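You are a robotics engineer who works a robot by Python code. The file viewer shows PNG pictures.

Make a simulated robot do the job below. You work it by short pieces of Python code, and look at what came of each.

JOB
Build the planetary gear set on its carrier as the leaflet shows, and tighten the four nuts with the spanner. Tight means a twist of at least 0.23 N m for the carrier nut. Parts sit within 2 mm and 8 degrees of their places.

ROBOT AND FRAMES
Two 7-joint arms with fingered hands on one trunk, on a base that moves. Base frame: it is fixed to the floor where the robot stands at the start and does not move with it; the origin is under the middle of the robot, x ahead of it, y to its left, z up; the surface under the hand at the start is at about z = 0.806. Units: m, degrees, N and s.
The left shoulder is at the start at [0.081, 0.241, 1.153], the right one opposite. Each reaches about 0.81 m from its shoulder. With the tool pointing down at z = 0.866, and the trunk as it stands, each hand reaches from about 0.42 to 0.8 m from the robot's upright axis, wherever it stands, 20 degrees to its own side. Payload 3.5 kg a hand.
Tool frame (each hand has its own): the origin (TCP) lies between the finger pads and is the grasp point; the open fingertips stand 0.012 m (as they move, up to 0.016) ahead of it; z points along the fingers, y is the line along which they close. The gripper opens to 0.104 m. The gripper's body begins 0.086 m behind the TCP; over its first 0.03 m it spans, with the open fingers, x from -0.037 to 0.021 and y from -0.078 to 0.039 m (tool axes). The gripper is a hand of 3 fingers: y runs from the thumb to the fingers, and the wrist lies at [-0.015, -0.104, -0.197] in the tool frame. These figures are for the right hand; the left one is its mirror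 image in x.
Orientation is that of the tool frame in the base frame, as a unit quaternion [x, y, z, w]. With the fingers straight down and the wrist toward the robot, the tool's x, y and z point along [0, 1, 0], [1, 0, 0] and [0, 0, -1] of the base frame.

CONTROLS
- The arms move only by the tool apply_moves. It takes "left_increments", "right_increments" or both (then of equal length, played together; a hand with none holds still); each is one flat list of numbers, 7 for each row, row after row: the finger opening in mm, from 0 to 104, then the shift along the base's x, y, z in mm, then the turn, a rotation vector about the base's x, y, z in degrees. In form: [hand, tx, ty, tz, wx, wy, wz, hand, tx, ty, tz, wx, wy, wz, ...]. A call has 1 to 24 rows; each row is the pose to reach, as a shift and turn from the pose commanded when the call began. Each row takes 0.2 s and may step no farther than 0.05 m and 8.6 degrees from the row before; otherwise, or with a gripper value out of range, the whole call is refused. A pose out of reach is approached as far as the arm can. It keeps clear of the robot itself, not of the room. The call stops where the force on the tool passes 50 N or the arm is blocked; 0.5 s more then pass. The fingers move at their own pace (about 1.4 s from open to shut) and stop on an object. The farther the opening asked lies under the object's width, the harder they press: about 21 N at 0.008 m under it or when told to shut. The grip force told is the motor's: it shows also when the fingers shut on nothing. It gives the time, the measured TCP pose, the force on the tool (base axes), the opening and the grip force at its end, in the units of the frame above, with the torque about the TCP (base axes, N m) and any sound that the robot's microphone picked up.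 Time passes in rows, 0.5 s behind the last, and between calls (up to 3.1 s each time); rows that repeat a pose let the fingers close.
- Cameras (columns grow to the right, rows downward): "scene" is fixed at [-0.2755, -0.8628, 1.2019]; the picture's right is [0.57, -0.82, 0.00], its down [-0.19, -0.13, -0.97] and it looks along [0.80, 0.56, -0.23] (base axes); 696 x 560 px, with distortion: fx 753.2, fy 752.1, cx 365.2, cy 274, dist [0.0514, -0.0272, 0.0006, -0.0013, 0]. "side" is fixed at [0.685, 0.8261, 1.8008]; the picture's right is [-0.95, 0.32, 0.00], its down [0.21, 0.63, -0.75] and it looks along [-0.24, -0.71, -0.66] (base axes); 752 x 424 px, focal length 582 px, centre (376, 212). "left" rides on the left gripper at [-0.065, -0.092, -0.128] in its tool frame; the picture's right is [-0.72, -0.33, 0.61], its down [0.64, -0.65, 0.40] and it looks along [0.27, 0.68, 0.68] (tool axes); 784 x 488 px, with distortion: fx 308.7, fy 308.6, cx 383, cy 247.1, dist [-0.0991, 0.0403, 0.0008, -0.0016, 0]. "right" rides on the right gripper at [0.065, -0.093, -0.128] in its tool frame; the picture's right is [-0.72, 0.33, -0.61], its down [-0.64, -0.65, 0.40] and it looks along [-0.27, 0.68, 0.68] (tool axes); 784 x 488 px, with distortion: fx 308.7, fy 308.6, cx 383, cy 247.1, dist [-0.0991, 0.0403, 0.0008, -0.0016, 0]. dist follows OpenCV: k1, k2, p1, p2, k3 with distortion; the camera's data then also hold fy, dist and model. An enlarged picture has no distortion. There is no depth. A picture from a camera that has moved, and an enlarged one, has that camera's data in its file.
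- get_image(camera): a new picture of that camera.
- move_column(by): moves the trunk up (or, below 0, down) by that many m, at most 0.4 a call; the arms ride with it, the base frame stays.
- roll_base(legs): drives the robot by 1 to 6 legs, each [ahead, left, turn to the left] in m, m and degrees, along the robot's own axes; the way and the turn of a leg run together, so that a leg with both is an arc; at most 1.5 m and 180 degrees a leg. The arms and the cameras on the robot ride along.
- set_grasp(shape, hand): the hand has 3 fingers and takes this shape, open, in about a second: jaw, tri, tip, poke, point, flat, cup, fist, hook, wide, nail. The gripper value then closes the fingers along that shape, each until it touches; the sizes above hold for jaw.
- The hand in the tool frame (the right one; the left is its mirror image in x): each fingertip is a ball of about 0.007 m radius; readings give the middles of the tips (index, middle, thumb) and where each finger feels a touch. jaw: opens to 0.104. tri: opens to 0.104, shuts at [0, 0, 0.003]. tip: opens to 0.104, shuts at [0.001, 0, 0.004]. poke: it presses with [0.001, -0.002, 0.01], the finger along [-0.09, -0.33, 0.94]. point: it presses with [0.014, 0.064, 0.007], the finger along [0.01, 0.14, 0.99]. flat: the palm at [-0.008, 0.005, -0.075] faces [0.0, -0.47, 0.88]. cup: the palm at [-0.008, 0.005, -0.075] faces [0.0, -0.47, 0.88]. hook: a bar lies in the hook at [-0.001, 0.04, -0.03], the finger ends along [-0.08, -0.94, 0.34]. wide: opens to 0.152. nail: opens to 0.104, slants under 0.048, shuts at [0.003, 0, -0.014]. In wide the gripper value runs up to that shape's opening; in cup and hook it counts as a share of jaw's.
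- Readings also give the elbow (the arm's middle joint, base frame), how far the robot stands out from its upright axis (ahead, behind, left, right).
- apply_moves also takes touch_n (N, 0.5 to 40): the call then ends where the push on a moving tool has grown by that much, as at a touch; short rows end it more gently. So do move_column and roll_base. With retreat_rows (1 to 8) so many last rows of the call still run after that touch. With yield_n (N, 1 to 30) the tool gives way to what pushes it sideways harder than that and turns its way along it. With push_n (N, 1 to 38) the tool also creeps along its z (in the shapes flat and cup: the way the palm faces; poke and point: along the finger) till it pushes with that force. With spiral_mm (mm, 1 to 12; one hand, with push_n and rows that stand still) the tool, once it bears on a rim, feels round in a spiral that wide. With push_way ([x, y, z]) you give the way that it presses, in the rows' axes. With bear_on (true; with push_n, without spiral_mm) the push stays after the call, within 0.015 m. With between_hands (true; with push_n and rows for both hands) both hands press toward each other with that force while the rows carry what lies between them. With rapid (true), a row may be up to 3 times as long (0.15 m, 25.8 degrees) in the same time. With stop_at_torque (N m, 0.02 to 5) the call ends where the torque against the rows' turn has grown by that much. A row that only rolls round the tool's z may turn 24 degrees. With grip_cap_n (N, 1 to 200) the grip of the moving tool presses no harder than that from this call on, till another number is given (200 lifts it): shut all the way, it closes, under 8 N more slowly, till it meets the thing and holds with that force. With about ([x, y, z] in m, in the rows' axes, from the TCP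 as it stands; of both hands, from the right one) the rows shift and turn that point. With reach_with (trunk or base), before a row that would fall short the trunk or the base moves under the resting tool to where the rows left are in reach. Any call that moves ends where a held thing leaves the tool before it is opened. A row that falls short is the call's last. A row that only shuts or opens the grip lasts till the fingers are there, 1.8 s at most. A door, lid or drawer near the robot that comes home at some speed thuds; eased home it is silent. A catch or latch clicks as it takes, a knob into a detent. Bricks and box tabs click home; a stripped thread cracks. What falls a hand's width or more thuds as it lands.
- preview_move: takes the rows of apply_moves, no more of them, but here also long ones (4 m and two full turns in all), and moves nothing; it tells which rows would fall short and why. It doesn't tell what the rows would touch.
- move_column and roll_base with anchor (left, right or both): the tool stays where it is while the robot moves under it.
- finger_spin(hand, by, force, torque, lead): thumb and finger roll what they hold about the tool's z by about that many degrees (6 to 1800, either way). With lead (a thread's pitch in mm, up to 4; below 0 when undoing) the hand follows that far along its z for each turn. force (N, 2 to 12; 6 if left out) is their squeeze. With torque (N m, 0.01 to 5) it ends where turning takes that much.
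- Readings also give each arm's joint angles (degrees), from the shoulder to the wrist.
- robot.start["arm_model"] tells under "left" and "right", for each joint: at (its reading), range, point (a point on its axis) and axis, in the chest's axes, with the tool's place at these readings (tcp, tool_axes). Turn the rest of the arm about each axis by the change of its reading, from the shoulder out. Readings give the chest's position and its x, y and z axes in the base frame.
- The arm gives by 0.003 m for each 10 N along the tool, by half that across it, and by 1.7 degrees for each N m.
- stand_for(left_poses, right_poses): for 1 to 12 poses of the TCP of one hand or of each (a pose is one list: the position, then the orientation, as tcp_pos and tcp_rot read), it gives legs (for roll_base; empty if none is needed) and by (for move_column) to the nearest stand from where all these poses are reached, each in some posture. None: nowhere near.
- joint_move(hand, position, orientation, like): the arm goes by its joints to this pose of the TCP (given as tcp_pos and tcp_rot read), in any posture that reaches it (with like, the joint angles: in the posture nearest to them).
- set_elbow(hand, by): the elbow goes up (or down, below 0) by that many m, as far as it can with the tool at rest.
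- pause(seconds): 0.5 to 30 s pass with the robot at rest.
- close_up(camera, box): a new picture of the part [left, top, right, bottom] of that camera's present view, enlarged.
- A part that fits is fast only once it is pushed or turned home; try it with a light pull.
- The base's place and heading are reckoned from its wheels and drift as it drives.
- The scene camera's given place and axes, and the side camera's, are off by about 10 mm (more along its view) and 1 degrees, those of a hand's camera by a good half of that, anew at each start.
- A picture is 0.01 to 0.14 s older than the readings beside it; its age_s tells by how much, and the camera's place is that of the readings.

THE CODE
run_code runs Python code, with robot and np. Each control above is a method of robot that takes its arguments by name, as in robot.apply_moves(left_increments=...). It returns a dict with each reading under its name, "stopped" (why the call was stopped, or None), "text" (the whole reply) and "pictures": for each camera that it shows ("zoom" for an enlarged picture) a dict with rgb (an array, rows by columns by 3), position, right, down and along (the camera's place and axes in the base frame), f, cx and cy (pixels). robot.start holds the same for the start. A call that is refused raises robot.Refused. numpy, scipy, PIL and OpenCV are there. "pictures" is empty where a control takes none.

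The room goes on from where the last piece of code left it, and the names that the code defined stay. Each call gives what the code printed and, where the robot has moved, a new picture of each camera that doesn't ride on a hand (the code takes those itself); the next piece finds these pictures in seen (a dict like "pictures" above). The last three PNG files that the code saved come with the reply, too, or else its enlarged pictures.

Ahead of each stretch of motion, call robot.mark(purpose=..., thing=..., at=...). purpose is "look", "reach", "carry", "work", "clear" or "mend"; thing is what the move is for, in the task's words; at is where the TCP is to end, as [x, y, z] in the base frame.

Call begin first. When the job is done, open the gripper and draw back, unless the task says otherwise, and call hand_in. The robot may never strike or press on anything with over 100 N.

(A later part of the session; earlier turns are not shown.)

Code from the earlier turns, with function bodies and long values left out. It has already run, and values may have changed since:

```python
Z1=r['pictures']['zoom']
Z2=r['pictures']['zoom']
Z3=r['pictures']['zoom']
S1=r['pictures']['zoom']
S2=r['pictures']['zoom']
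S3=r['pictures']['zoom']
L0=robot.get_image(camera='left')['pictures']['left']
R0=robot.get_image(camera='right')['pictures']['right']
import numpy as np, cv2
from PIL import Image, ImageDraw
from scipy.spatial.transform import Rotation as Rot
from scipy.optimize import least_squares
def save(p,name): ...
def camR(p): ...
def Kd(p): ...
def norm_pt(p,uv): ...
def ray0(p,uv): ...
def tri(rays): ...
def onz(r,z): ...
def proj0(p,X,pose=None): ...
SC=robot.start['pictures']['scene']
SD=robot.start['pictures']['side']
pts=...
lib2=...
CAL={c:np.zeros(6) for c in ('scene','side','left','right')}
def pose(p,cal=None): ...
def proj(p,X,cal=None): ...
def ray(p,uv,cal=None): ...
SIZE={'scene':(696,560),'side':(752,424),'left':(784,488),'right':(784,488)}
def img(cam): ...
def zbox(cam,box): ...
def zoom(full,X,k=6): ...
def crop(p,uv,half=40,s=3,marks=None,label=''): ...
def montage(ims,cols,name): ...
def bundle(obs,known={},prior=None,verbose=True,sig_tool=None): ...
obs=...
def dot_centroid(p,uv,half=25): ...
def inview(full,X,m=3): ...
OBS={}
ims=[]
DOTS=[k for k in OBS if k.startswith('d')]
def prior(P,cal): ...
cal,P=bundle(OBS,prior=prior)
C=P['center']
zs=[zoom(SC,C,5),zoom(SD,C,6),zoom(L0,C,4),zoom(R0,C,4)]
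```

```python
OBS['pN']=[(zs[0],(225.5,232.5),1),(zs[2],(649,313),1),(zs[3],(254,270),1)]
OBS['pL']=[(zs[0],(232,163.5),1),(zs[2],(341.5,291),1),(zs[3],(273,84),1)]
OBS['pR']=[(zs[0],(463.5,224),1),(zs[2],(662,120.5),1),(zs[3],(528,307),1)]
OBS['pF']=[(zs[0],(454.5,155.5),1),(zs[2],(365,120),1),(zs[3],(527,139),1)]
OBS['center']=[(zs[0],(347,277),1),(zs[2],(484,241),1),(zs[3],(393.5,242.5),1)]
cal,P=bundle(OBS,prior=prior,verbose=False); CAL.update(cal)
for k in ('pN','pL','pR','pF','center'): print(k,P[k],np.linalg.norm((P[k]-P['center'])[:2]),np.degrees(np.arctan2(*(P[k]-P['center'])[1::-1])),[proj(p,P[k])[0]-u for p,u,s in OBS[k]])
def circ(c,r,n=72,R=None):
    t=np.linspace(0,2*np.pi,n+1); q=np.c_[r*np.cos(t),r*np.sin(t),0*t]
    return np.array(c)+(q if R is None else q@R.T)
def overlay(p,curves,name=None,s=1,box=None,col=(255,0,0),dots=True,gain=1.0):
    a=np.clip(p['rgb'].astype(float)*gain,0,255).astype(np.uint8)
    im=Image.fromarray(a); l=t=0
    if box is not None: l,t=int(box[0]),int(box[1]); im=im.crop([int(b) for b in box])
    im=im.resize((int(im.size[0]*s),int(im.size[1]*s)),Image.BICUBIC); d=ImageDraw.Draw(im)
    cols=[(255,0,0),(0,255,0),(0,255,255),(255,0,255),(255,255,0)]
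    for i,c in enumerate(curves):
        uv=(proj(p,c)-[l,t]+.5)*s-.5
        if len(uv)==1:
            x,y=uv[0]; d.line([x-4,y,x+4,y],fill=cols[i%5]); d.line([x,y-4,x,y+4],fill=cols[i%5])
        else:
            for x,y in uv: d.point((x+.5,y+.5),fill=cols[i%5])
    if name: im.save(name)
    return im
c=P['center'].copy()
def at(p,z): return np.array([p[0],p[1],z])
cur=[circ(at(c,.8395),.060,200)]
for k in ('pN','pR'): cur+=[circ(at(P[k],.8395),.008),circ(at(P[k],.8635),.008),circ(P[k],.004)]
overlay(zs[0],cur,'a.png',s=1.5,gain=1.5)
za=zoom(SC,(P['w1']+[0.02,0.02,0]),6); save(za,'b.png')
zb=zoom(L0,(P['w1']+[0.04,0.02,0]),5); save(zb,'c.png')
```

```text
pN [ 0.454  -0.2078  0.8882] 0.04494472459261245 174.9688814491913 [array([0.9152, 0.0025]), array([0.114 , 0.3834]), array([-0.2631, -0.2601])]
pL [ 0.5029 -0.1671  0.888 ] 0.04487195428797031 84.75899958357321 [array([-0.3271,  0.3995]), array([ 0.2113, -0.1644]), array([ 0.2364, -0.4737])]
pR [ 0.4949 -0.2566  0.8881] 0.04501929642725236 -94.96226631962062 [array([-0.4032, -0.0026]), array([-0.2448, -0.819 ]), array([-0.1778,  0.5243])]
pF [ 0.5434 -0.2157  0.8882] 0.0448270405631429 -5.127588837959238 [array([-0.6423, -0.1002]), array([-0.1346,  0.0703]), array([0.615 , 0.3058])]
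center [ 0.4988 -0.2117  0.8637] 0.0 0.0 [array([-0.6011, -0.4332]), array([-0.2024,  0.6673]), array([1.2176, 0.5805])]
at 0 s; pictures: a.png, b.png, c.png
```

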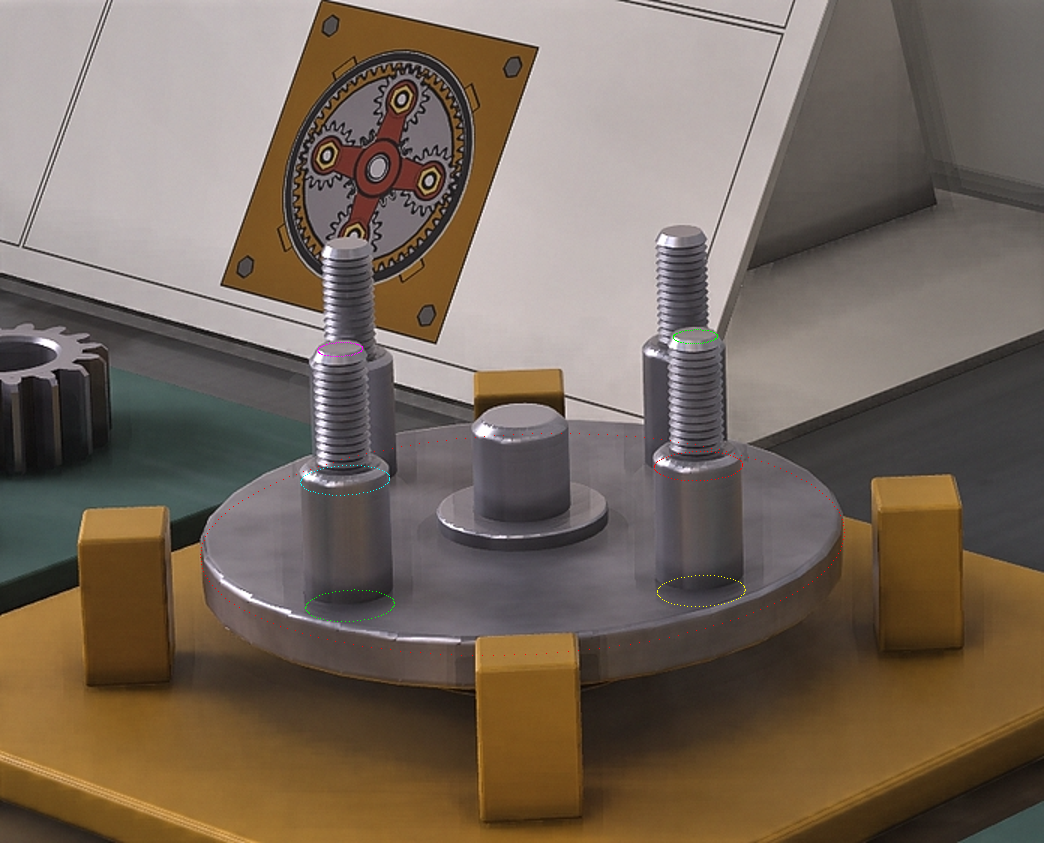

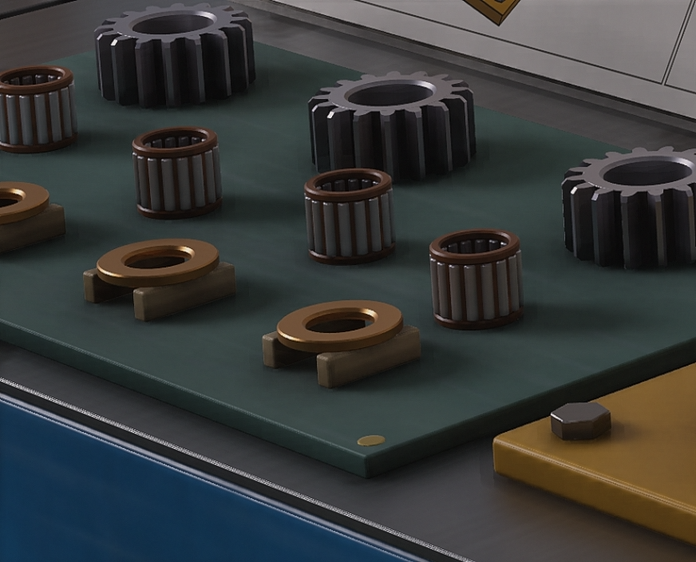

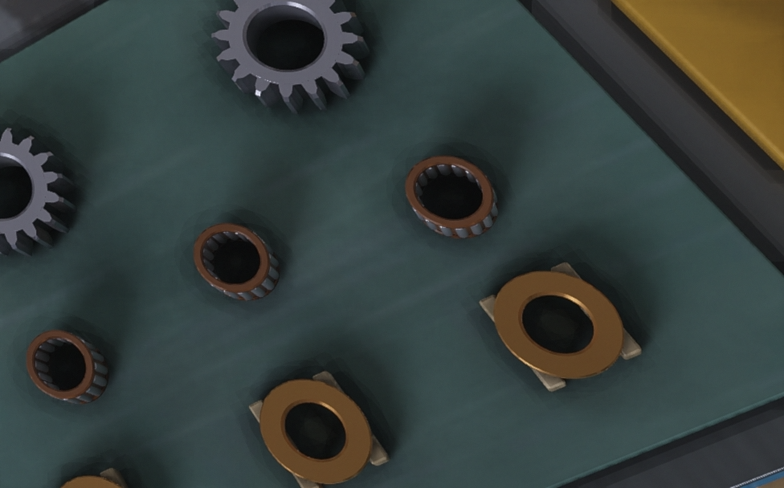

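```python
lib3=r'''
from scipy.ndimage import map_coordinates, gaussian_filter
def circ(c,r,n=72,R=None,a0=0,a1=360):
    t=np.radians(np.linspace(a0,a1,n+1)); q=np.c_[r*np.cos(t),r*np.sin(t),0*t]
    return np.array(c)+(q if R is None else q@R.T)
def at(p,z): return np.array([p[0],p[1],z])
def overlay(p,curves,name=None,s=1,box=None,gain=1.0):
    a=np.clip(p['rgb'].astype(float)*gain,0,255).astype(np.uint8)
    im=Image.fromarray(a); l=t=0
    if box is not None: box=[int(b) for b in box]; l,t=box[0],box[1]; im=im.crop(box)
    im=im.resize((int(im.size[0]*s),int(im.size[1]*s)),Image.BICUBIC); d=ImageDraw.Draw(im)
    cols=[(255,0,0),(0,255,0),(0,255,255),(255,0,255),(255,255,0)]
    for i,c in enumerate(curves):
        uv=(proj(p,c)-[l,t]+.5)*s-.5
        if len(uv)==1:
            x,y=uv[0]; d.line([x-4,y,x+4,y],fill=cols[i%5]); d.line([x,y-4,x,y+4],fill=cols[i%5])
        else:
            for x,y in uv: d.point((x+.5,y+.5),fill=cols[i%5])
    if name: im.save(name)
    return im
def ovc(p,curves,X,half_m,size=350,gain=1.3):
    o,R=pose(p); h=half_m*p['f']/((np.array(X)-o)@R[:,2]); u,v=proj(p,X)[0]
    return overlay(p,curves,s=size/(2*h),box=[u-h,v-h,u+h,v+h],gain=gain)
def edges(p,curve,w,sig=1.0):
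    key='_g%.1f'%sig
    if key not in p: p[key]=gaussian_filter(np.sqrt(p['rgb'].astype(float)*255),(sig,sig,0))
    g=p[key]; uv=proj(p,curve); t=np.gradient(uv,axis=0); t/=np.linalg.norm(t,axis=1)[:,None]+1e-12; n=np.c_[t[:,1],-t[:,0]]
    s=np.arange(-w,w+.01,.25); Q=uv[:,None]+s[None,:,None]*n[:,None]
    I=np.stack([map_coordinates(g[...,c],[Q[...,1],Q[...,0]],order=1,mode='nearest') for c in range(3)],-1)
    D=np.linalg.norm(I[:,4:]-I[:,:-4],axis=2); s2=s[2:-2]
    Dw=D*np.exp(-.5*(s2/(w*.8))**2)
    j=Dw.argmax(1); st=D[np.arange(len(j)),j]
    H,W=g.shape[:2]
    ok=(j>0)&(j<len(s2)-1)&(st>3)&(uv[:,0]>2)&(uv[:,0]<W-3)&(uv[:,1]>2)&(uv[:,1]<H-3)
    return uv+s2[j][:,None]*n,n,ok*np.minimum(st/10,1)
def fit(pics,model,x0,ws=(8,5,3,2),prior=None,verbose=False):
    x=np.array(x0,float)
    for w in ws:
        E=[[edges(p,c,w) for c in model(x,p)] for p in pics]
        def f(x):
            r=[]
            for p,e in zip(pics,E):
                for c,(q,n,wt) in zip(model(x,p),e): r.append(((proj(p,c)-q)*n).sum(1)*wt)
            if prior is not None: r.append(np.array(prior(x)))
            return np.concatenate(r)
        s=least_squares(f,x,loss='cauchy',f_scale=max(w/4,.6),x_scale=1e-3); x=s.x
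    r=f(x); nz=r[r!=0]
    if verbose: print('  med res',np.median(np.abs(nz)).round(2),'n',len(nz),'of',len(r))
    return x
'''
open('lib3.py','w').write(lib3); exec(lib3)
init={'w1':(410,52),'w2':(431,128),'w3':(454,210),'w4':(477,299),'b1':(355,56),'b2':(357,123),'b3':(383,194),'b4':(393,293),'g1':(272,75),'g2':(293,194),'g3':(312,321)}
PART={}; ims=[]
for k,uv in init.items():
    z={'w':.823,'b':.832,'g':.832}[k[0]]; X=onz(ray(S1,uv),z)
    pics=[zoom(f,X) for f in (SC,SD,L0)]
    if k[0]=='w': x0=[*X,.015,.0092]
    elif k[0]=='b': x0=[*X,.0113,.0088]
    else: x0=[*X,.0125]
    mod=lambda x,p:[circ(x[:3],r) for r in x[3:]]
    x=fit(pics,mod,x0,verbose=True); PART[k]=x; print(k,x)
    if k in('w1','b1','g1'): ims+=[ovc(p,mod(x,p),X,.028) for p in pics]
montage(ims,3,'a.png')
```

```text
med res 0.26 n 430 of 438
w1 [ 0.4339 -0.0353  0.8233  0.015   0.0082]
  med res 0.26 n 422 of 438
w2 [0.4406 0.0393 0.8234 0.015  0.0082]
  med res 0.25 n 430 of 438
w3 [0.4472 0.114  0.8234 0.015  0.0082]
  med res 0.26 n 438 of 438
w4 [0.4538 0.1886 0.8233 0.0149 0.0082]
  med res 0.31 n 423 of 438
b1 [ 0.4756 -0.0388  0.8321  0.011   0.0084]
  med res 0.25 n 427 of 438
b2 [0.4917 0.0251 0.8322 0.011  0.0085]
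  med res 0.34 n 421 of 438
b3 [0.4915 0.0925 0.8322 0.011  0.0085]
  med res 0.28 n 425 of 438
b4 [0.5076 0.1721 0.8322 0.0109 0.0085]
  med res 0.17 n 208 of 219
g1 [ 0.5399 -0.0359  0.8319  0.0114]
  med res 0.2 n 210 of 219
g2 [0.5511 0.0733 0.8319 0.0114]
  med res 0.24 n 201 of 219
g3 [0.5646 0.1798 0.8318 0.0114]
at 0 s; pictures: a.png
```

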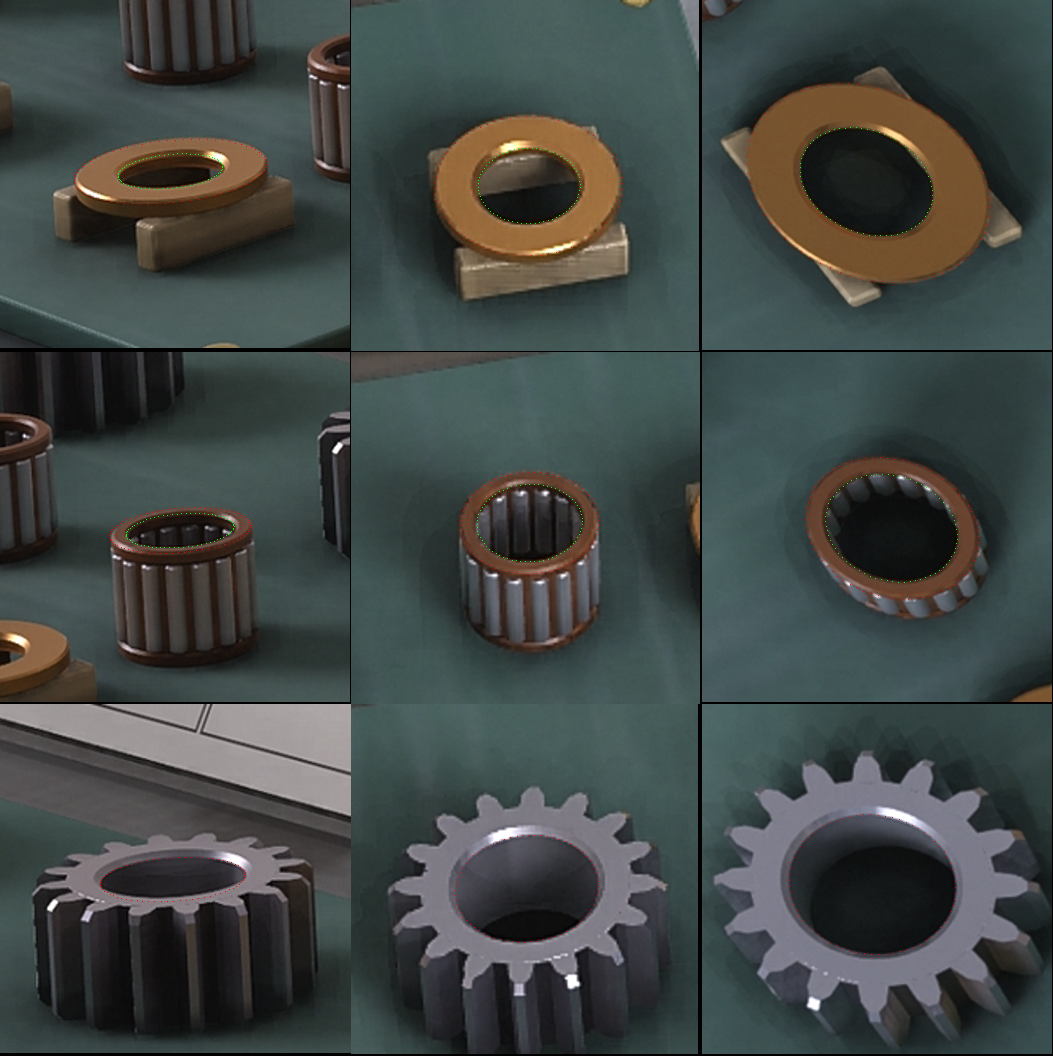

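```python
ring0=tri([ray(Z3,(274,194)),ray(S3,(374,239)),ray(R0,(316,281))]); print(ring0)
X=ring0[0]
pics=[zoom(SC,X,5),zoom(SD,X,6),zoom(R0,X,4)]
mod=lambda x,p:[circ(x[:3],x[3],200)]
x=fit(pics,mod,[X[0],X[1],.840,.076],ws=(14,8,5,3,2),verbose=True); print(x); PART['ring']=x
overlay(pics[0],mod(x,0),'a.png',gain=2,s=1.3);overlay(pics[2],mod(x,0),'b.png',gain=2,s=1.3)
X=onz(ray(Z3,(434,367)),.832); print(X)
ims=[ovc(zoom(f,X),[circ(X,.01)],X,.04,gain=2) for f in (SC,SD,R0)]
X=P['spider']
ims+=[ovc(zoom(f,X,4),[circ(X,.01)],X,.065,gain=1.5) for f in (SC,SD,R0)]
montage(ims,3,'c.png')
```

```text
(array([ 0.5457, -0.4361,  0.8383]), array([0.003 , 0.0007, 0.0023]))
  med res 0.41 n 365 of 603
[ 0.545  -0.4355  0.8391  0.0727]
[ 0.4071 -0.5988  0.832 ]
at 0 s; pictures: a.png, b.png, c.png
```

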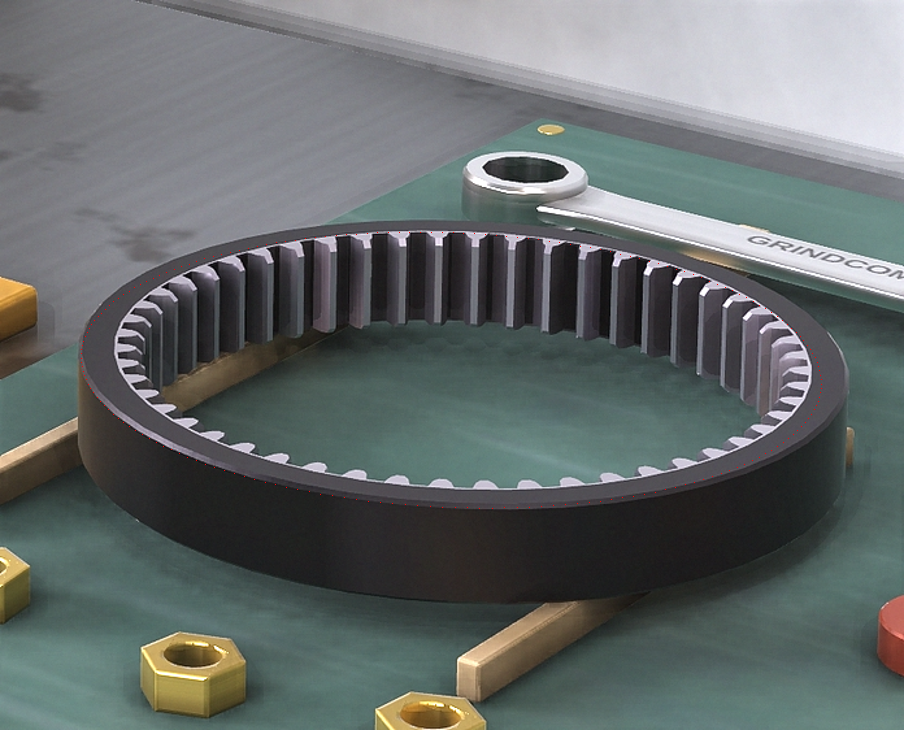

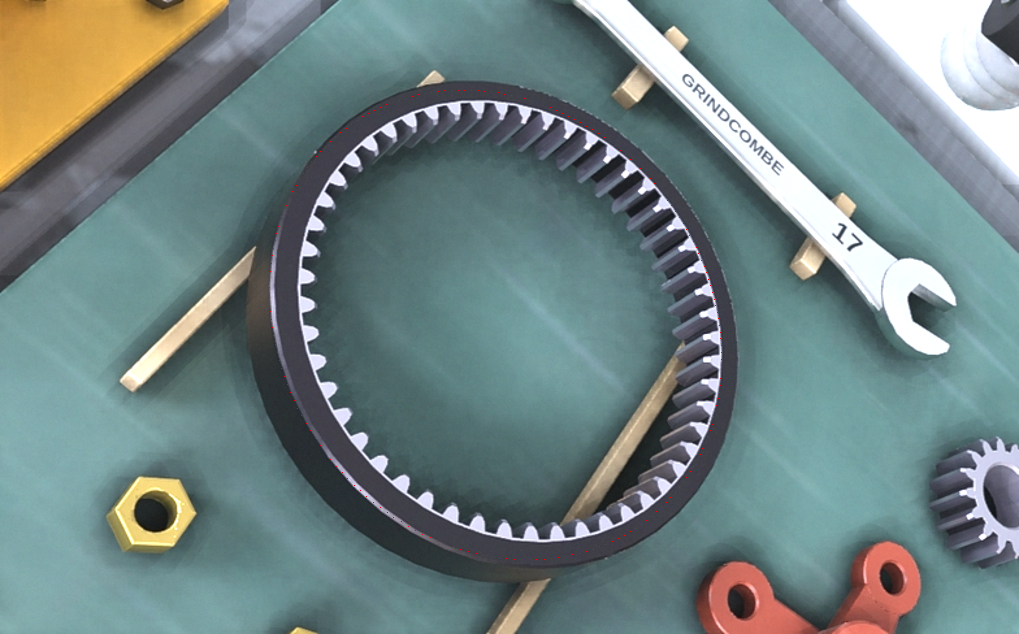

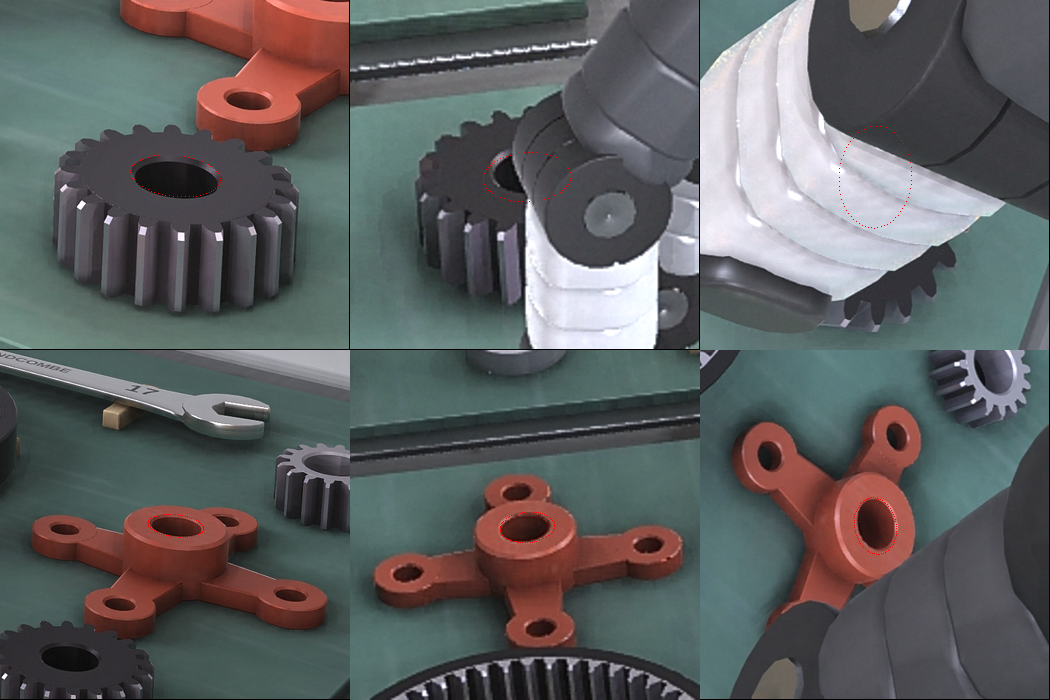

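```python
lib4=r'''
R0m=np.array([[0,1,0],[1,0,0],[0,0,-1.]]).T
def Rz(a): return Rot.from_euler('z',a,degrees=True).as_matrix()
def Rd(psi): return Rz(psi)@R0m
def psi_of(R): return np.degrees(np.arctan2(R[1,1],R[0,1]))
ST={}; CMD={}; OPEN={}; LOG=[]
def upd(r):
    for k,v in r.items():
        if k not in('pictures',): ST[k]=v
    LOG.append({k:v for k,v in r.items() if k!='pictures'}); return r
def tcp(h): return np.array(ST[h+'_tcp_pos'],float),Rot.from_quat(ST[h+'_tcp_rot']).as_matrix()
def sync(h): CMD[h]=tcp(h)
def show(h,r=None):
    p,R=tcp(h); e=Rot.from_matrix(R@CMD[h][1].T).as_rotvec(degrees=True)
    print(f"t={ST['clock']} {h} tcp",p,'psi %.1f'%psi_of(R),'err',np.round((p-CMD[h][0])*1000,1),np.round(e,1),'F',ST[h+'_wrist_force'],'T',ST[h+'_ft_torque'],'open',ST[h+'_opening'],'grip',ST[h+'_finger_force'],'| stopped:',ST['stopped'])
def path(h,wps,v=0.04,w=7.5,blend=0.03,n=None,start=None,o0=None,ease=(1,1)):
    p0,Rs=start if start is not None else CMD[h]
    W=[(p0,Rs,OPEN[h] if o0 is None else o0)]
    for q in wps:
        p,R,o=q
        W.append((np.array(p,float) if p is not None else W[-1][0],(Rd(R) if np.isscalar(R) else R) if R is not None else W[-1][1],W[-1][2] if o is None else o))
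    S=[];rv=np.zeros(3);K=[]
    for p,R,o in W: K.append(np.r_[o,p-p0,Rot.from_matrix(R@Rs.T).as_rotvec(degrees=True)])
    K=np.array(K); d=np.diff(K,axis=0)
    L=np.maximum(np.maximum(np.linalg.norm(d[:,1:4],axis=1),np.linalg.norm(d[:,4:],axis=1)/w*v),1e-5)
    s=np.r_[0,np.cumsum(L)]; N=2000; t=np.linspace(0,s[-1],N)
    D=np.stack([np.interp(t,s,K[:,j]) for j in range(7)],1)
    for i in range(1,len(K)-1):
        b=min(blend,L[i-1]*.5,L[i]*.5); m=np.abs(t-s[i])<b; u=((t[m]-s[i])/b+1)[:,None]/2
        A=K[i]-d[i-1]*b/L[i-1]; B=K[i]+d[i]*b/L[i]
        D[m]=(1-u)**2*A+2*u*(1-u)*K[i]+u*u*B
    def prof(n):
        k=np.arange(n)+.5; a=min(3.,n/2)
        vv=np.ones(n)
        if ease[0]: vv=np.minimum(vv,k/a)
        if ease[1]: vv=np.minimum(vv,(n-k)/a)
        return np.cumsum(vv)/vv.sum()
    if n is None:
        n=1
        while np.diff(np.r_[0,prof(n)]).max()*s[-1]>v*1.0001: n+=1
    rows=np.stack([np.interp(prof(n)*s[-1],t,D[:,j]) for j in range(7)],1); rows[:,1:4]*=1000
    return rows
def play(rows,hold=0,**kw):
    # rows: {hand: array}
    n=max(len(r) for r in rows.values())+hold
    rows={h:np.vstack([r]+[r[-1:]]*(n-len(r))) for h,r in rows.items()}
    assert n<=24,n
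    r=upd(robot.apply_moves(**{h+'_increments':[float(x) for x in np.round(a,3).ravel()] for h,a in rows.items()},**kw))
    for h,a in rows.items():
        p,R=CMD[h]; e=a[-1]; dR=Rot.from_rotvec(e[4:],degrees=True).as_matrix(); ab=np.array(kw.get('about',[0,0,0]),float)
        CMD[h]=(p+e[1:4]/1000+ab-dR@ab,dR@R); OPEN[h]=e[0]
        show(h)
        if r['stopped'] or any(k in kw for k in('push_n','yield_n')): sync(h)
    extra=[l for l in r['text'].split('\n') if not any(l.startswith(k) for k in('clock','left_','right_','trunk t','robot x','stands','chest'))]
    if extra: print('   ',extra)
    return r
def go(h,wps,v=0.04,w=7.5,blend=0.03,n=None,hold=0,ease=(1,1),**kw): return play({h:path(h,wps,v,w,blend,n,ease=ease)},hold,**kw)
def prev(h,wps):
    p0,Rs=CMD[h]; rows=[]
    for p,R in wps:
        R=Rd(R) if np.isscalar(R) else R
        rows+=[OPEN[h],*((np.array(p)-p0)*1000),*Rot.from_matrix(R@Rs.T).as_rotvec(degrees=True)]
    return robot.preview_move(**{h+'_increments':[float(x) for x in rows]})
def mark(purpose,thing,p): robot.mark(purpose=purpose,thing=thing,at=[round(float(x),4) for x in p])
'''
open('lib4.py','w').write(lib4); exec(lib4)
upd(robot.start)
for h in('left','right'): CMD[h]=(tcp(h)[0],Rd(0)); OPEN[h]=104
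PIN={k:P['p'+k].copy() for k in 'NLRF'}; C=P['center'].copy()
w1=PART['w1'][:3]
for psi in (-5,-30,-50,-70,-95):
    r=prev('left',[(w1+[0,0,.05],-5),(w1+[0,0,.005],-5),(w1+[0,0,.1],-5)]+[(at(PIN[k],z),psi) for k in 'LNRF' for z in (.92,.85)])
    print(psi,r['text'])
r=prev('left',[(PART[k][:3]+[0,0,dz],-5) for k in ('w4','b4','g3','g1') for dz in (.05,0)]); print(r['text'])
```

```text
-5 left hand would fall short: row 8, 9, 10, 11 (row 8: joint 2 at its end (1 is at the shoulder); short by 0.093 m and 0.0 degrees; no clear posture reaches the last pose from here; it does with the base 0.0 m ahead and -0.1 to the left; it does with the tool turned by [-11.0, -10.0, 0.0] degrees about the base axes; with reach_with the robot looks for a place from which the rows are in reach)
left fingertips at the last pose, as now bent (base frame): [[0.601, -0.227, 0.847], [0.603, -0.21, 0.846], [0.485, -0.211, 0.848]]
-30 left hand would fall short: row 8, 9, 10 (row 8: joint 2 at its end (1 is at the shoulder); short by 0.024 m and 0.0 degrees; another posture of the arm reaches the last pose; with reach_with the robot looks for a place from which the rows are in reach)
left fingertips at the last pose, as now bent (base frame): [[0.591, -0.25, 0.847], [0.6, -0.236, 0.846], [0.493, -0.186, 0.848]]
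-50 left hand would fall short: row 9 (row 9: joint 2 at its end (1 is at the shoulder); short by 0.034 m and 0.0 degrees; another posture of the arm reaches the last pose; with reach_with the robot looks for a place from which the rows are in reach)
left fingertips at the last pose, as now bent (base frame): [[0.576, -0.264, 0.847], [0.59, -0.254, 0.846], [0.506, -0.171, 0.848]]
-70 left hand would fall short: row 9 (row 9: joint 2 at its end (1 is at the shoulder); short by 0.041 m and 0.0 degrees; another posture of the arm reaches the last pose; with reach_with the robot looks for a place from which the rows are in reach)
left fingertips at the last pose, as now bent (base frame): [[0.558, -0.272, 0.847], [0.574, -0.267, 0.846], [0.524, -0.16, 0.848]]
-95 left hand would fall short: row 8, 9, 10, 11 (row 8: joint 2 at its end (1 is at the shoulder); short by 0.037 m and 0.0 degrees; the last pose is in reach with the trunk moved by -0.1 m; with reach_with the robot looks for a place from which the rows are in reach)
left fingertips at the last pose, as now bent (base frame): [[0.533, -0.273, 0.847], [0.55, -0.275, 0.846], [0.549, -0.157, 0.848]]
every row is in reach
left fingertips at the last pose, as now bent (base frame): [[0.597, -0.047, 0.829], [0.6, -0.03, 0.828], [0.481, -0.031, 0.83]]
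at 0 s; pictures: scene, side
```

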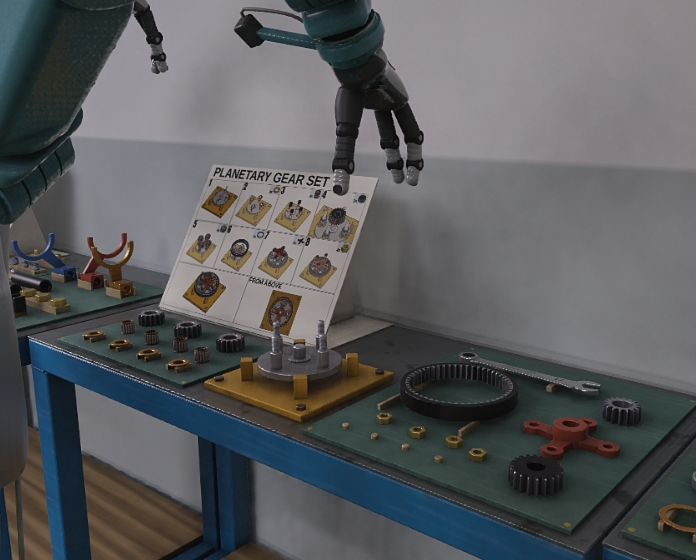

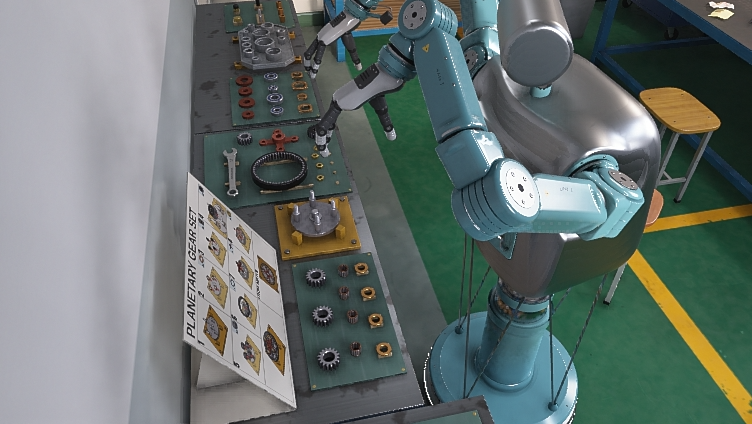

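```python
AM=robot.start['arm_model']
def fk(h,q):
    m=AM[h]; R=np.eye(3); t=np.zeros(3); pts=[];axs=[]
    for i in range(7):
        a=np.array(m['axis'][i]);a=a/np.linalg.norm(a); p=np.array(m['point'][i])
        pts.append(R@p+t); axs.append(R@a)
        Ri=Rot.from_rotvec(a*np.radians(q[i]-m['at'][i])).as_matrix()
        t=R@(p-Ri@p)+t; R=R@Ri
    return R@np.array(m['tcp'])+t,R@np.array(m['tool_axes']).T,np.array(pts),np.array(axs)
def ik(h,p,R,chest,q0,iters=60):
    cp,cR=chest; pl=cR.T@(p-cp); Rl=cR.T@R; rg=np.array(AM[h]['range']); mid=rg.mean(1); hw=(rg[:,1]-rg[:,0])/2; q=np.array(q0,float)
    for it in range(iters):
        x,Rx,pts,axs=fk(h,q); e=np.r_[pl-x,.3*Rot.from_matrix(Rl@Rx.T).as_rotvec()]
        J=np.vstack([np.cross(axs,x-pts).T,.3*axs.T]); Jp=J.T@np.linalg.inv(J@J.T+1e-5*np.eye(6))
        u=(q-mid)/hw; g=-u**5*.6*(it<iters-8)
        dq=Jp@e+(np.eye(7)-Jp@J)@g; dq*=min(1,.3/np.abs(dq).max()); q=np.clip(q+np.degrees(dq),rg[:,0],rg[:,1])
    return q,np.linalg.norm(e),np.minimum(q-rg[:,0],rg[:,1]-q).min(),cp+cR@pts[3]
cR=np.array(ST['chest axes']).T; cp0=np.array(ST['chest position'])
seed={'left':[45,50,-30,90,0,-30,0],'right':[45,50,-30,90,0,-30,0]}
for h in('left','right'):
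    print(h)
    for dy in (-.12,-.21):
      for dz in (0,):
        ch=(cp0+[0,dy,dz],cR); q=ST[h+'_joint angles']
        for k in 'NFLR':
            out=[]
            for psi in (-120,-95,-65,-35,-5,25,55,85,115):
                qq,e,m,el=ik(h,at(PIN[k],.87),Rd(psi),ch,q); out.append('%4d:%3d'%(psi,m if e<.002 else -1))
            print(dy,dz,k,*out)
def Q(R): return Rot.from_matrix(R).as_quat().tolist()
lp=[[*PART['w4'][:3],*Q(Rd(-5))],[*PART['g3'][:3],*Q(Rd(-5))],[*at(PIN['R'],.85),*Q(Rd(-5))],[*at(PIN['N'],.85),*Q(Rd(-80))],[*at(PIN['F'],.85),*Q(Rd(-80))]]
rp=[[.407,-.6,.83,*Q(Rd(0))],[.614,-.626,.83,*Q(Rd(0))],[*at(PIN['L'],.89),*Q(Rd(0))],[.67,-.47,.83,*Q(Rd(-5))]]
print(robot.stand_for(left_poses=[[float(x) for x in a] for a in lp],right_poses=[[float(x) for x in a] for a in rp])['text'])
```

```text
left
-0.12 0 N -120: 25  -95: 33  -65: 36  -35: 32   -5: 23   25: 11   55:  1   85: -1  115: -1
-0.12 0 F -120: -1  -95: 20  -65: 28  -35: 27   -5: 20   25:  8   55: -1   85: -1  115: -1
-0.12 0 L -120: 26  -95: 35  -65: 40  -35: 38   -5: 30   25: 19   55:  8   85: -1  115: -1
-0.12 0 R -120:  7  -95: 20  -65: 25  -35: 22   -5: 13   25:  2   55: -1   85: -1  115: -1
-0.21 0 N -120: 37  -95: 47  -65: 33  -35: 26   -5: 26   25: 17   55: 14   85:  3  115: -1
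-0.21 0 F -120: 25  -95: 36  -65: 43  -35: 43   -5: 34   25: 22   55: 14   85:  2  115: -1
-0.21 0 L -120: 32  -95: 44  -65: 42  -35: 33   -5: 31   25: 20   55: 15   85: 11  115: -1
-0.21 0 R -120: 28  -95: 36  -65: 41  -35: 39   -5: 29   25: 19   55:  8   85: -1  115: -1
right
-0.12 0 N -120: -1  -95: -1  -65: -1  -35: -1   -5: -1   25: -1   55:  1   85:  1  115: 37
-0.12 0 F -120: -1  -95: -1  -65: -1  -35: -1   -5: -1   25: -1   55: -1   85: -1  115: -1
-0.12 0 L -120: -1  -95: -1  -65: -1  -35: -1   -5: -1   25: -1   55: -1   85: -1  115: -1
-0.12 0 R -120: -1  -95: -1  -65: -1  -35: -1   -5: -1   25:  3   55:  5   85: -1  115: 32
-0.21 0 N -120: -1  -95: -1  -65: -1  -35: -1   -5: -1   25: -1   55: -1   85: -1  115: -1
-0.21 0 F -120: -1  -95: -1  -65: -1  -35: -1   -5: -1   25: -1   55: -1   85: -1  115: -1
-0.21 0 L -120: -1  -95: -1  -65: -1  -35: -1   -5: -1   25: -1   55: -1   85: -1  115: -1
-0.21 0 R -120: -1  -95: -1  -65: -1  -35: -1   -5: -1   25: -1   55: -1   85: -1  115: -1
legs: [[0.075, -0.15, 0.0]]
by: 0.0
at 0 s; pictures: scene, side
```

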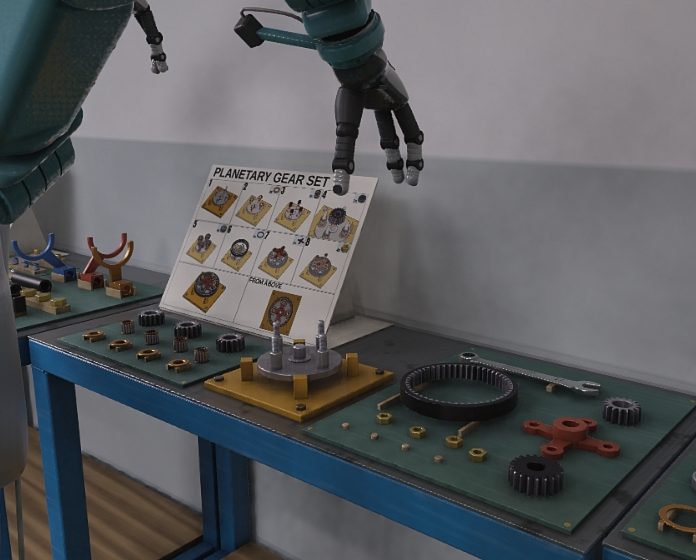

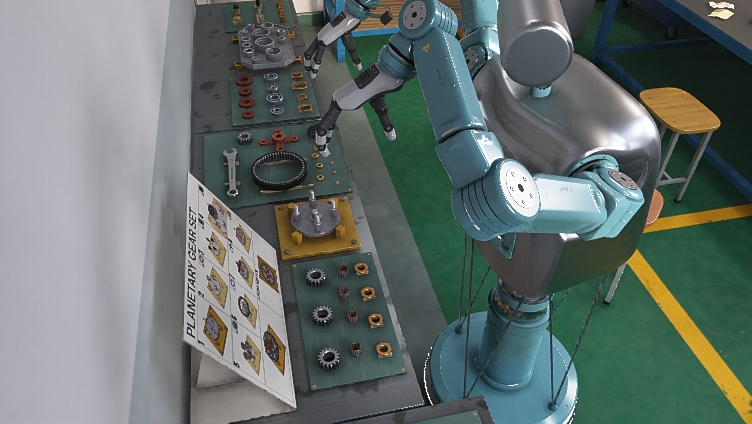

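```python
print(AM['right']['axis'][0],AM['left']['axis'][0])
q=ST['right_joint angles']; ch=(cp0,cR)
print(fk('right',q)[:2])
for p,psi in (([.407,-.4,.84],0),([.5,-.2,.95],0),([.5,-.01,.9],20)):
    q,e,m,el=ik('right',np.array(p),Rd(psi),ch,q,100); print(q.round(0),e,m,el)
sh=np.array([0,.2,0])
for psi in (-20,0,30,60,90,110):
    r=prev('right',[(np.array([.407,-.6,.92])+sh,0),(np.array([.407,-.6,.83])+sh,0),(np.array([.407,-.6,.95])+sh,0)]+[(at(PIN[k],z)+sh,psi) for k in 'RNLF' for z in (.93,.86)])
    print(psi,r['text'].split('\n')[0])
```

```text
[0.0, -1.0, 0.0] [0.0, -1.0, 0.0]
(array([ 0.3265, -0.4165,  0.0104]), array([[-0.0007,  0.9854,  0.1705],
       [ 1.    ,  0.0006,  0.0007],
       [ 0.0006,  0.1705, -0.9854]]))
[ 29.  97. -50. 128.  38. -38.  63.] 2.5025117968679043e-16 15.896828746345165 [ 0.0929 -0.5418  1.1726]
[ 94.  54. -84. 126.  52. -81.  73.] 1.626895477574143e-16 18.334432740668646 [ 0.2777 -0.4687  1.1358]
[ 88.  24. -88. 111.  45. -77.  70.] 1.7054799895842545e-16 33.283092299511 [ 0.3614 -0.3361  1.0956]
-20 every row is in reach
0 every row is in reach
30 every row is in reach
60 every row is in reach
90 every row is in reach
110 every row is in reach
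at 0 s; pictures: scene, side
```

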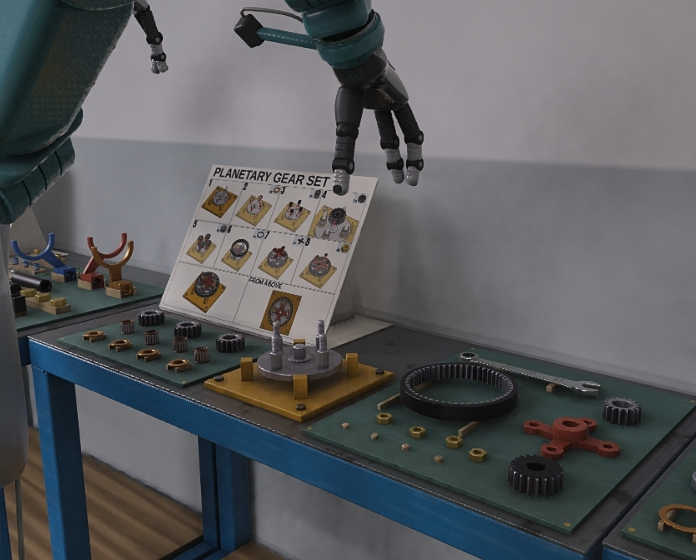

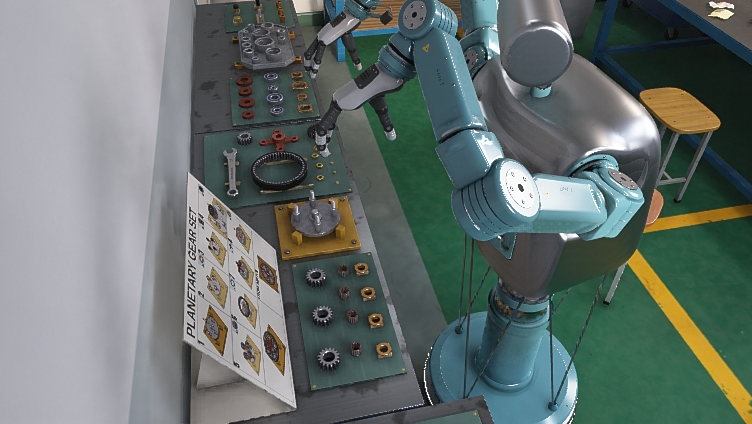

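```python
mark('reach','stand in front of the carrier',[0.468,-0.125,1.242])
r=upd(robot.roll_base(legs=[[0,-0.19,0]])); print(r['text'])
mark('reach','first washer',PART['w1'][:3])
r=upd(robot.set_grasp(shape='tip',hand='left')); print(r['text'])
L1=img('left');R1=img('right'); save(L1,'a.png'); save(R1,'b.png')
for p in (L1,R1): print({k:v for k,v in p.items() if k!='rgb'})
```

```text
clock: 1.4
left_tcp_pos: [0.4688, -0.125, 1.2423]
left_tcp_rot: [0.706, 0.709, 0.001, -0.001]
left_wrist_force: [-0.4, 0.0, 0.8]
left_ft_torque: [0.07, 0.02, 0.05]
left_opening: 0.1036
left_finger_force: 0.0
left_shape: jaw
left_fingertips: [[-0.0058, 0.058, 0.0037], [0.0104, 0.0588, 0.0033], [0.0001, -0.0595, 0.0013]]
left_joint angles: [123.5, 18.4, -61.2, 95.4, 78.6, -115.2, 71.2]
left_elbow: [0.3432, 0.1226, 1.2836]
right_tcp_pos: [0.386, -0.6078, 1.1097]
right_tcp_rot: [0.706, 0.708, 0.001, -0.001]
right_wrist_force: [0.0, -0.4, 0.0]
right_ft_torque: [0.05, 0.01, -0.01]
right_opening: 0.1034
right_finger_force: 0.1
right_shape: jaw
right_fingertips: [[0.0063, 0.0586, 0.0035], [-0.011, 0.0589, 0.0042], [0.0004, -0.0588, 0.0019]]
right_joint angles: [45.1, 125.4, -21.8, 125.5, 110.6, -52.6, 22.0]
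right_elbow: [0.0132, -0.6817, 1.3041]
trunk travel left (down, up): [-0.25, 0.504]
robot x, y, heading: [0.0021, -0.1902, 0.2]
stands out: [0.544, 0.24, 0.379, 0.568]
chest position: [0.062, -0.1915, 1.1567]
chest axes: [[0.9853, 0.0032, -0.1709], [-0.0029, 1.0, 0.002], [0.1709, -0.0015, 0.9853]]
clock: 2.3
left_tcp_pos: [0.4686, -0.1227, 1.2409]
left_tcp_rot: [0.706, 0.708, 0.0, 0.0]
left_wrist_force: [-0.6, -0.2, 0.4]
left_ft_torque: [0.0, 0.0, 0.02]
left_opening: 0.1029
left_finger_force: 0.0
left_shape: tip
left_fingertips: [[-0.001, 0.0579, 0.0034], [0.0091, -0.0041, -0.045], [0.0001, -0.0595, 0.0013]]
left_joint angles: [123.5, 18.4, -61.1, 95.4, 78.6, -115.2, 71.2]
left_elbow: [0.3451, 0.1215, 1.2829]
right_tcp_pos: [0.3864, -0.6048, 1.1105]
right_tcp_rot: [0.706, 0.708, 0.0, 0.0]
right_wrist_force: [-0.8, 0.6, 0.3]
right_ft_torque: [0.01, -0.02, 0.03]
right_opening: 0.1034
right_finger_force: 0.1
right_shape: jaw
right_fingertips: [[0.0063, 0.0586, 0.0035], [-0.011, 0.0589, 0.0042], [0.0004, -0.0588, 0.0019]]
right_joint angles: [45.0, 125.4, -21.8, 125.6, 110.5, -52.6, 22.1]
right_elbow: [0.0084, -0.6818, 1.3029]
trunk travel left (down, up): [-0.25, 0.504]
robot x, y, heading: [0.0021, -0.19, 0.2]
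stands out: [0.535, 0.24, 0.382, 0.566]
chest position: [0.0625, -0.1888, 1.1556]
chest axes: [[0.9853, 0.0029, -0.1709], [-0.0029, 1.0, 0.0002], [0.1709, 0.0003, 0.9853]]
{'position': array([ 0.3765, -0.1879,  1.371 ]), 'right': array([-0.3227, -0.7201, -0.6142]), 'down': array([-0.6554,  0.6382, -0.4038]), 'along': array([ 0.6829,  0.2723, -0.678 ]), 'f': 308.7, 'cx': 383.0, 'cy': 247.1, 'fy': 308.6, 'dist': array([-0.0991,  0.0403,  0.0008, -0.0016,  0.    ]), 'model': 'radial', 'age_s': 0.022, 'cam': 'left'}
{'position': array([ 0.2944, -0.5407,  1.2394]), 'right': array([ 0.3269, -0.7188,  0.6136]), 'down': array([-0.6501, -0.6422, -0.406 ]), 'along': array([ 0.6859, -0.2661, -0.6773]), 'f': 308.7, 'cx': 383.0, 'cy': 247.1, 'fy': 308.6, 'dist': array([-0.0991,  0.0403,  0.0008, -0.0016,  0.    ]), 'model': 'radial', 'age_s': 0.034, 'cam': 'right'}
at 2 s; pictures: scene, side, a.png, b.png
```

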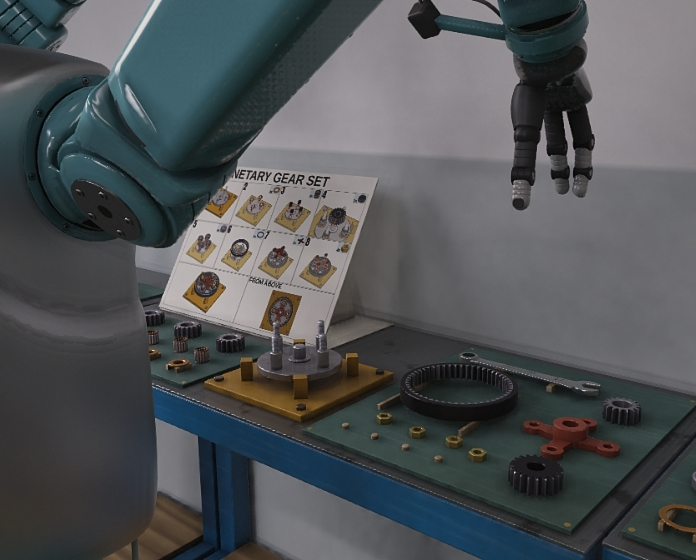

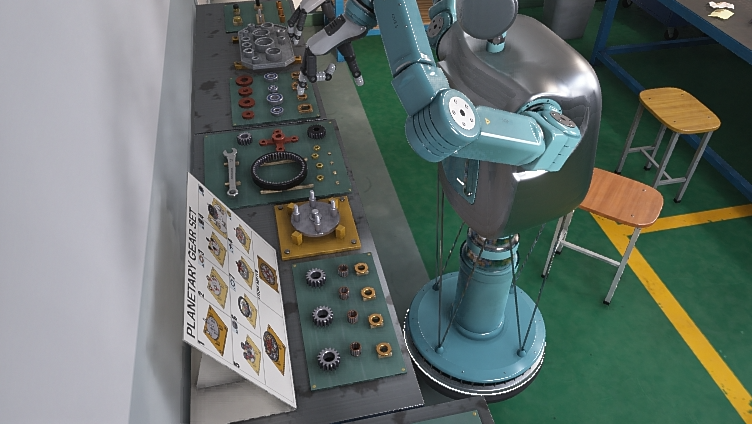

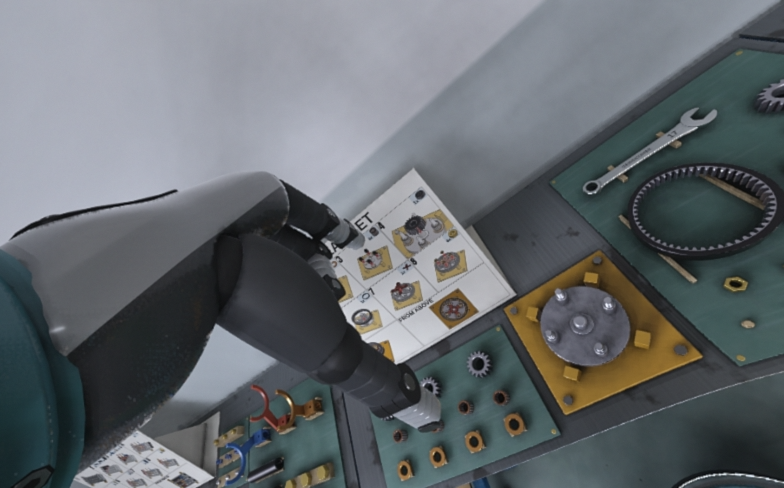

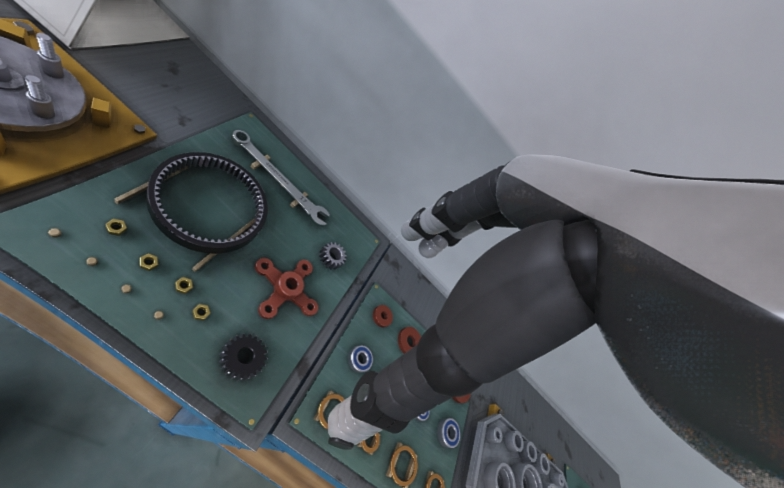

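```python
lib5=r'''
STN={}; _n=[0]; CUR={}
def pose(p,cal=None,stn=None):
    d=(cal or CAL)[p['cam']]; R=p.get('_R')
    if R is None: R=p['_R']=camR(p)
    o=np.array(p['position'],float)+R@d[:3]; R=R@Rot.from_rotvec(d[3:]).as_matrix()
    s=(stn if stn is not None else STN).get(p.get('st'))
    if s is not None: o=o+s[:3]; R=Rot.from_rotvec(s[3:]).as_matrix()@R
    return o,R
def img(cam):
    r=robot.get_image(camera=cam); p=r['pictures'][cam]; p['cam']=cam
    if cam in('left','right'):
        _n[0]+=1; p['st']=f'{cam}{_n[0]}'; STN[p['st']]=np.zeros(6); p['cmd']=CMD[cam]; p['tcp']=tcp(cam); p['tips']=np.array(ST[cam+'_fingertips'])
    CUR[cam]=p; return p
def zbox(cam,box):
    r=robot.close_up(camera=cam,box=[int(round(b)) for b in box]); p=r['pictures']['zoom']; p['cam']=cam
    if cam in('left','right'):
        f=CUR[cam]; p['st']=f['st']
        for k in('position','right','down','along'): p[k]=f[k]
    return p
'''
open('lib5.py','w').write(lib5)
# are zoom poses equal to the full picture's?
zz=robot.close_up(camera='left',box=[500,250,650,350])['pictures']['zoom']; print(zz['position'],L1['position'],zz['along'],L1['along'])
exec(lib5)
for h in('left','right'): CMD[h]=(CMD[h][0]+[0,-.19,0],Rd(0))
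for k,v in OBS.items():
    for p,u,s in v:
        if p['cam'] in('left','right'): p['st']=p['cam']+'0'
STN['left0']=np.zeros(6);STN['right0']=np.zeros(6)
L1=img('left');R1=img('right');SC1=img('scene');SD1=img('side')
ims=[];NEW={}
for k in DOTS:
    for full in (L1,R1,SD1):
        if full is SD1 and k!='dR_nr': continue
        if not inview(full,P[k],8): continue
        z=zoom(full,P[k]); uv=proj(z,P[k])[0]; c=dot_centroid(z,uv,45)
        ims.append(crop(z,uv,60,1,[c] if c is not None else [],k+' '+full['cam']))
        if c is not None: NEW[k,full['cam']]=(z,c,1.0)
montage(ims,7,'a.png')
zl=zoom(L1,C,4); save(zl,'b.png')
```

```text
[ 0.3765 -0.1879  1.371 ] [ 0.3765 -0.1879  1.371 ] [ 0.6829  0.2723 -0.678 ] [ 0.6829  0.2723 -0.678 ]
at 2 s; pictures: a.png, b.png
```

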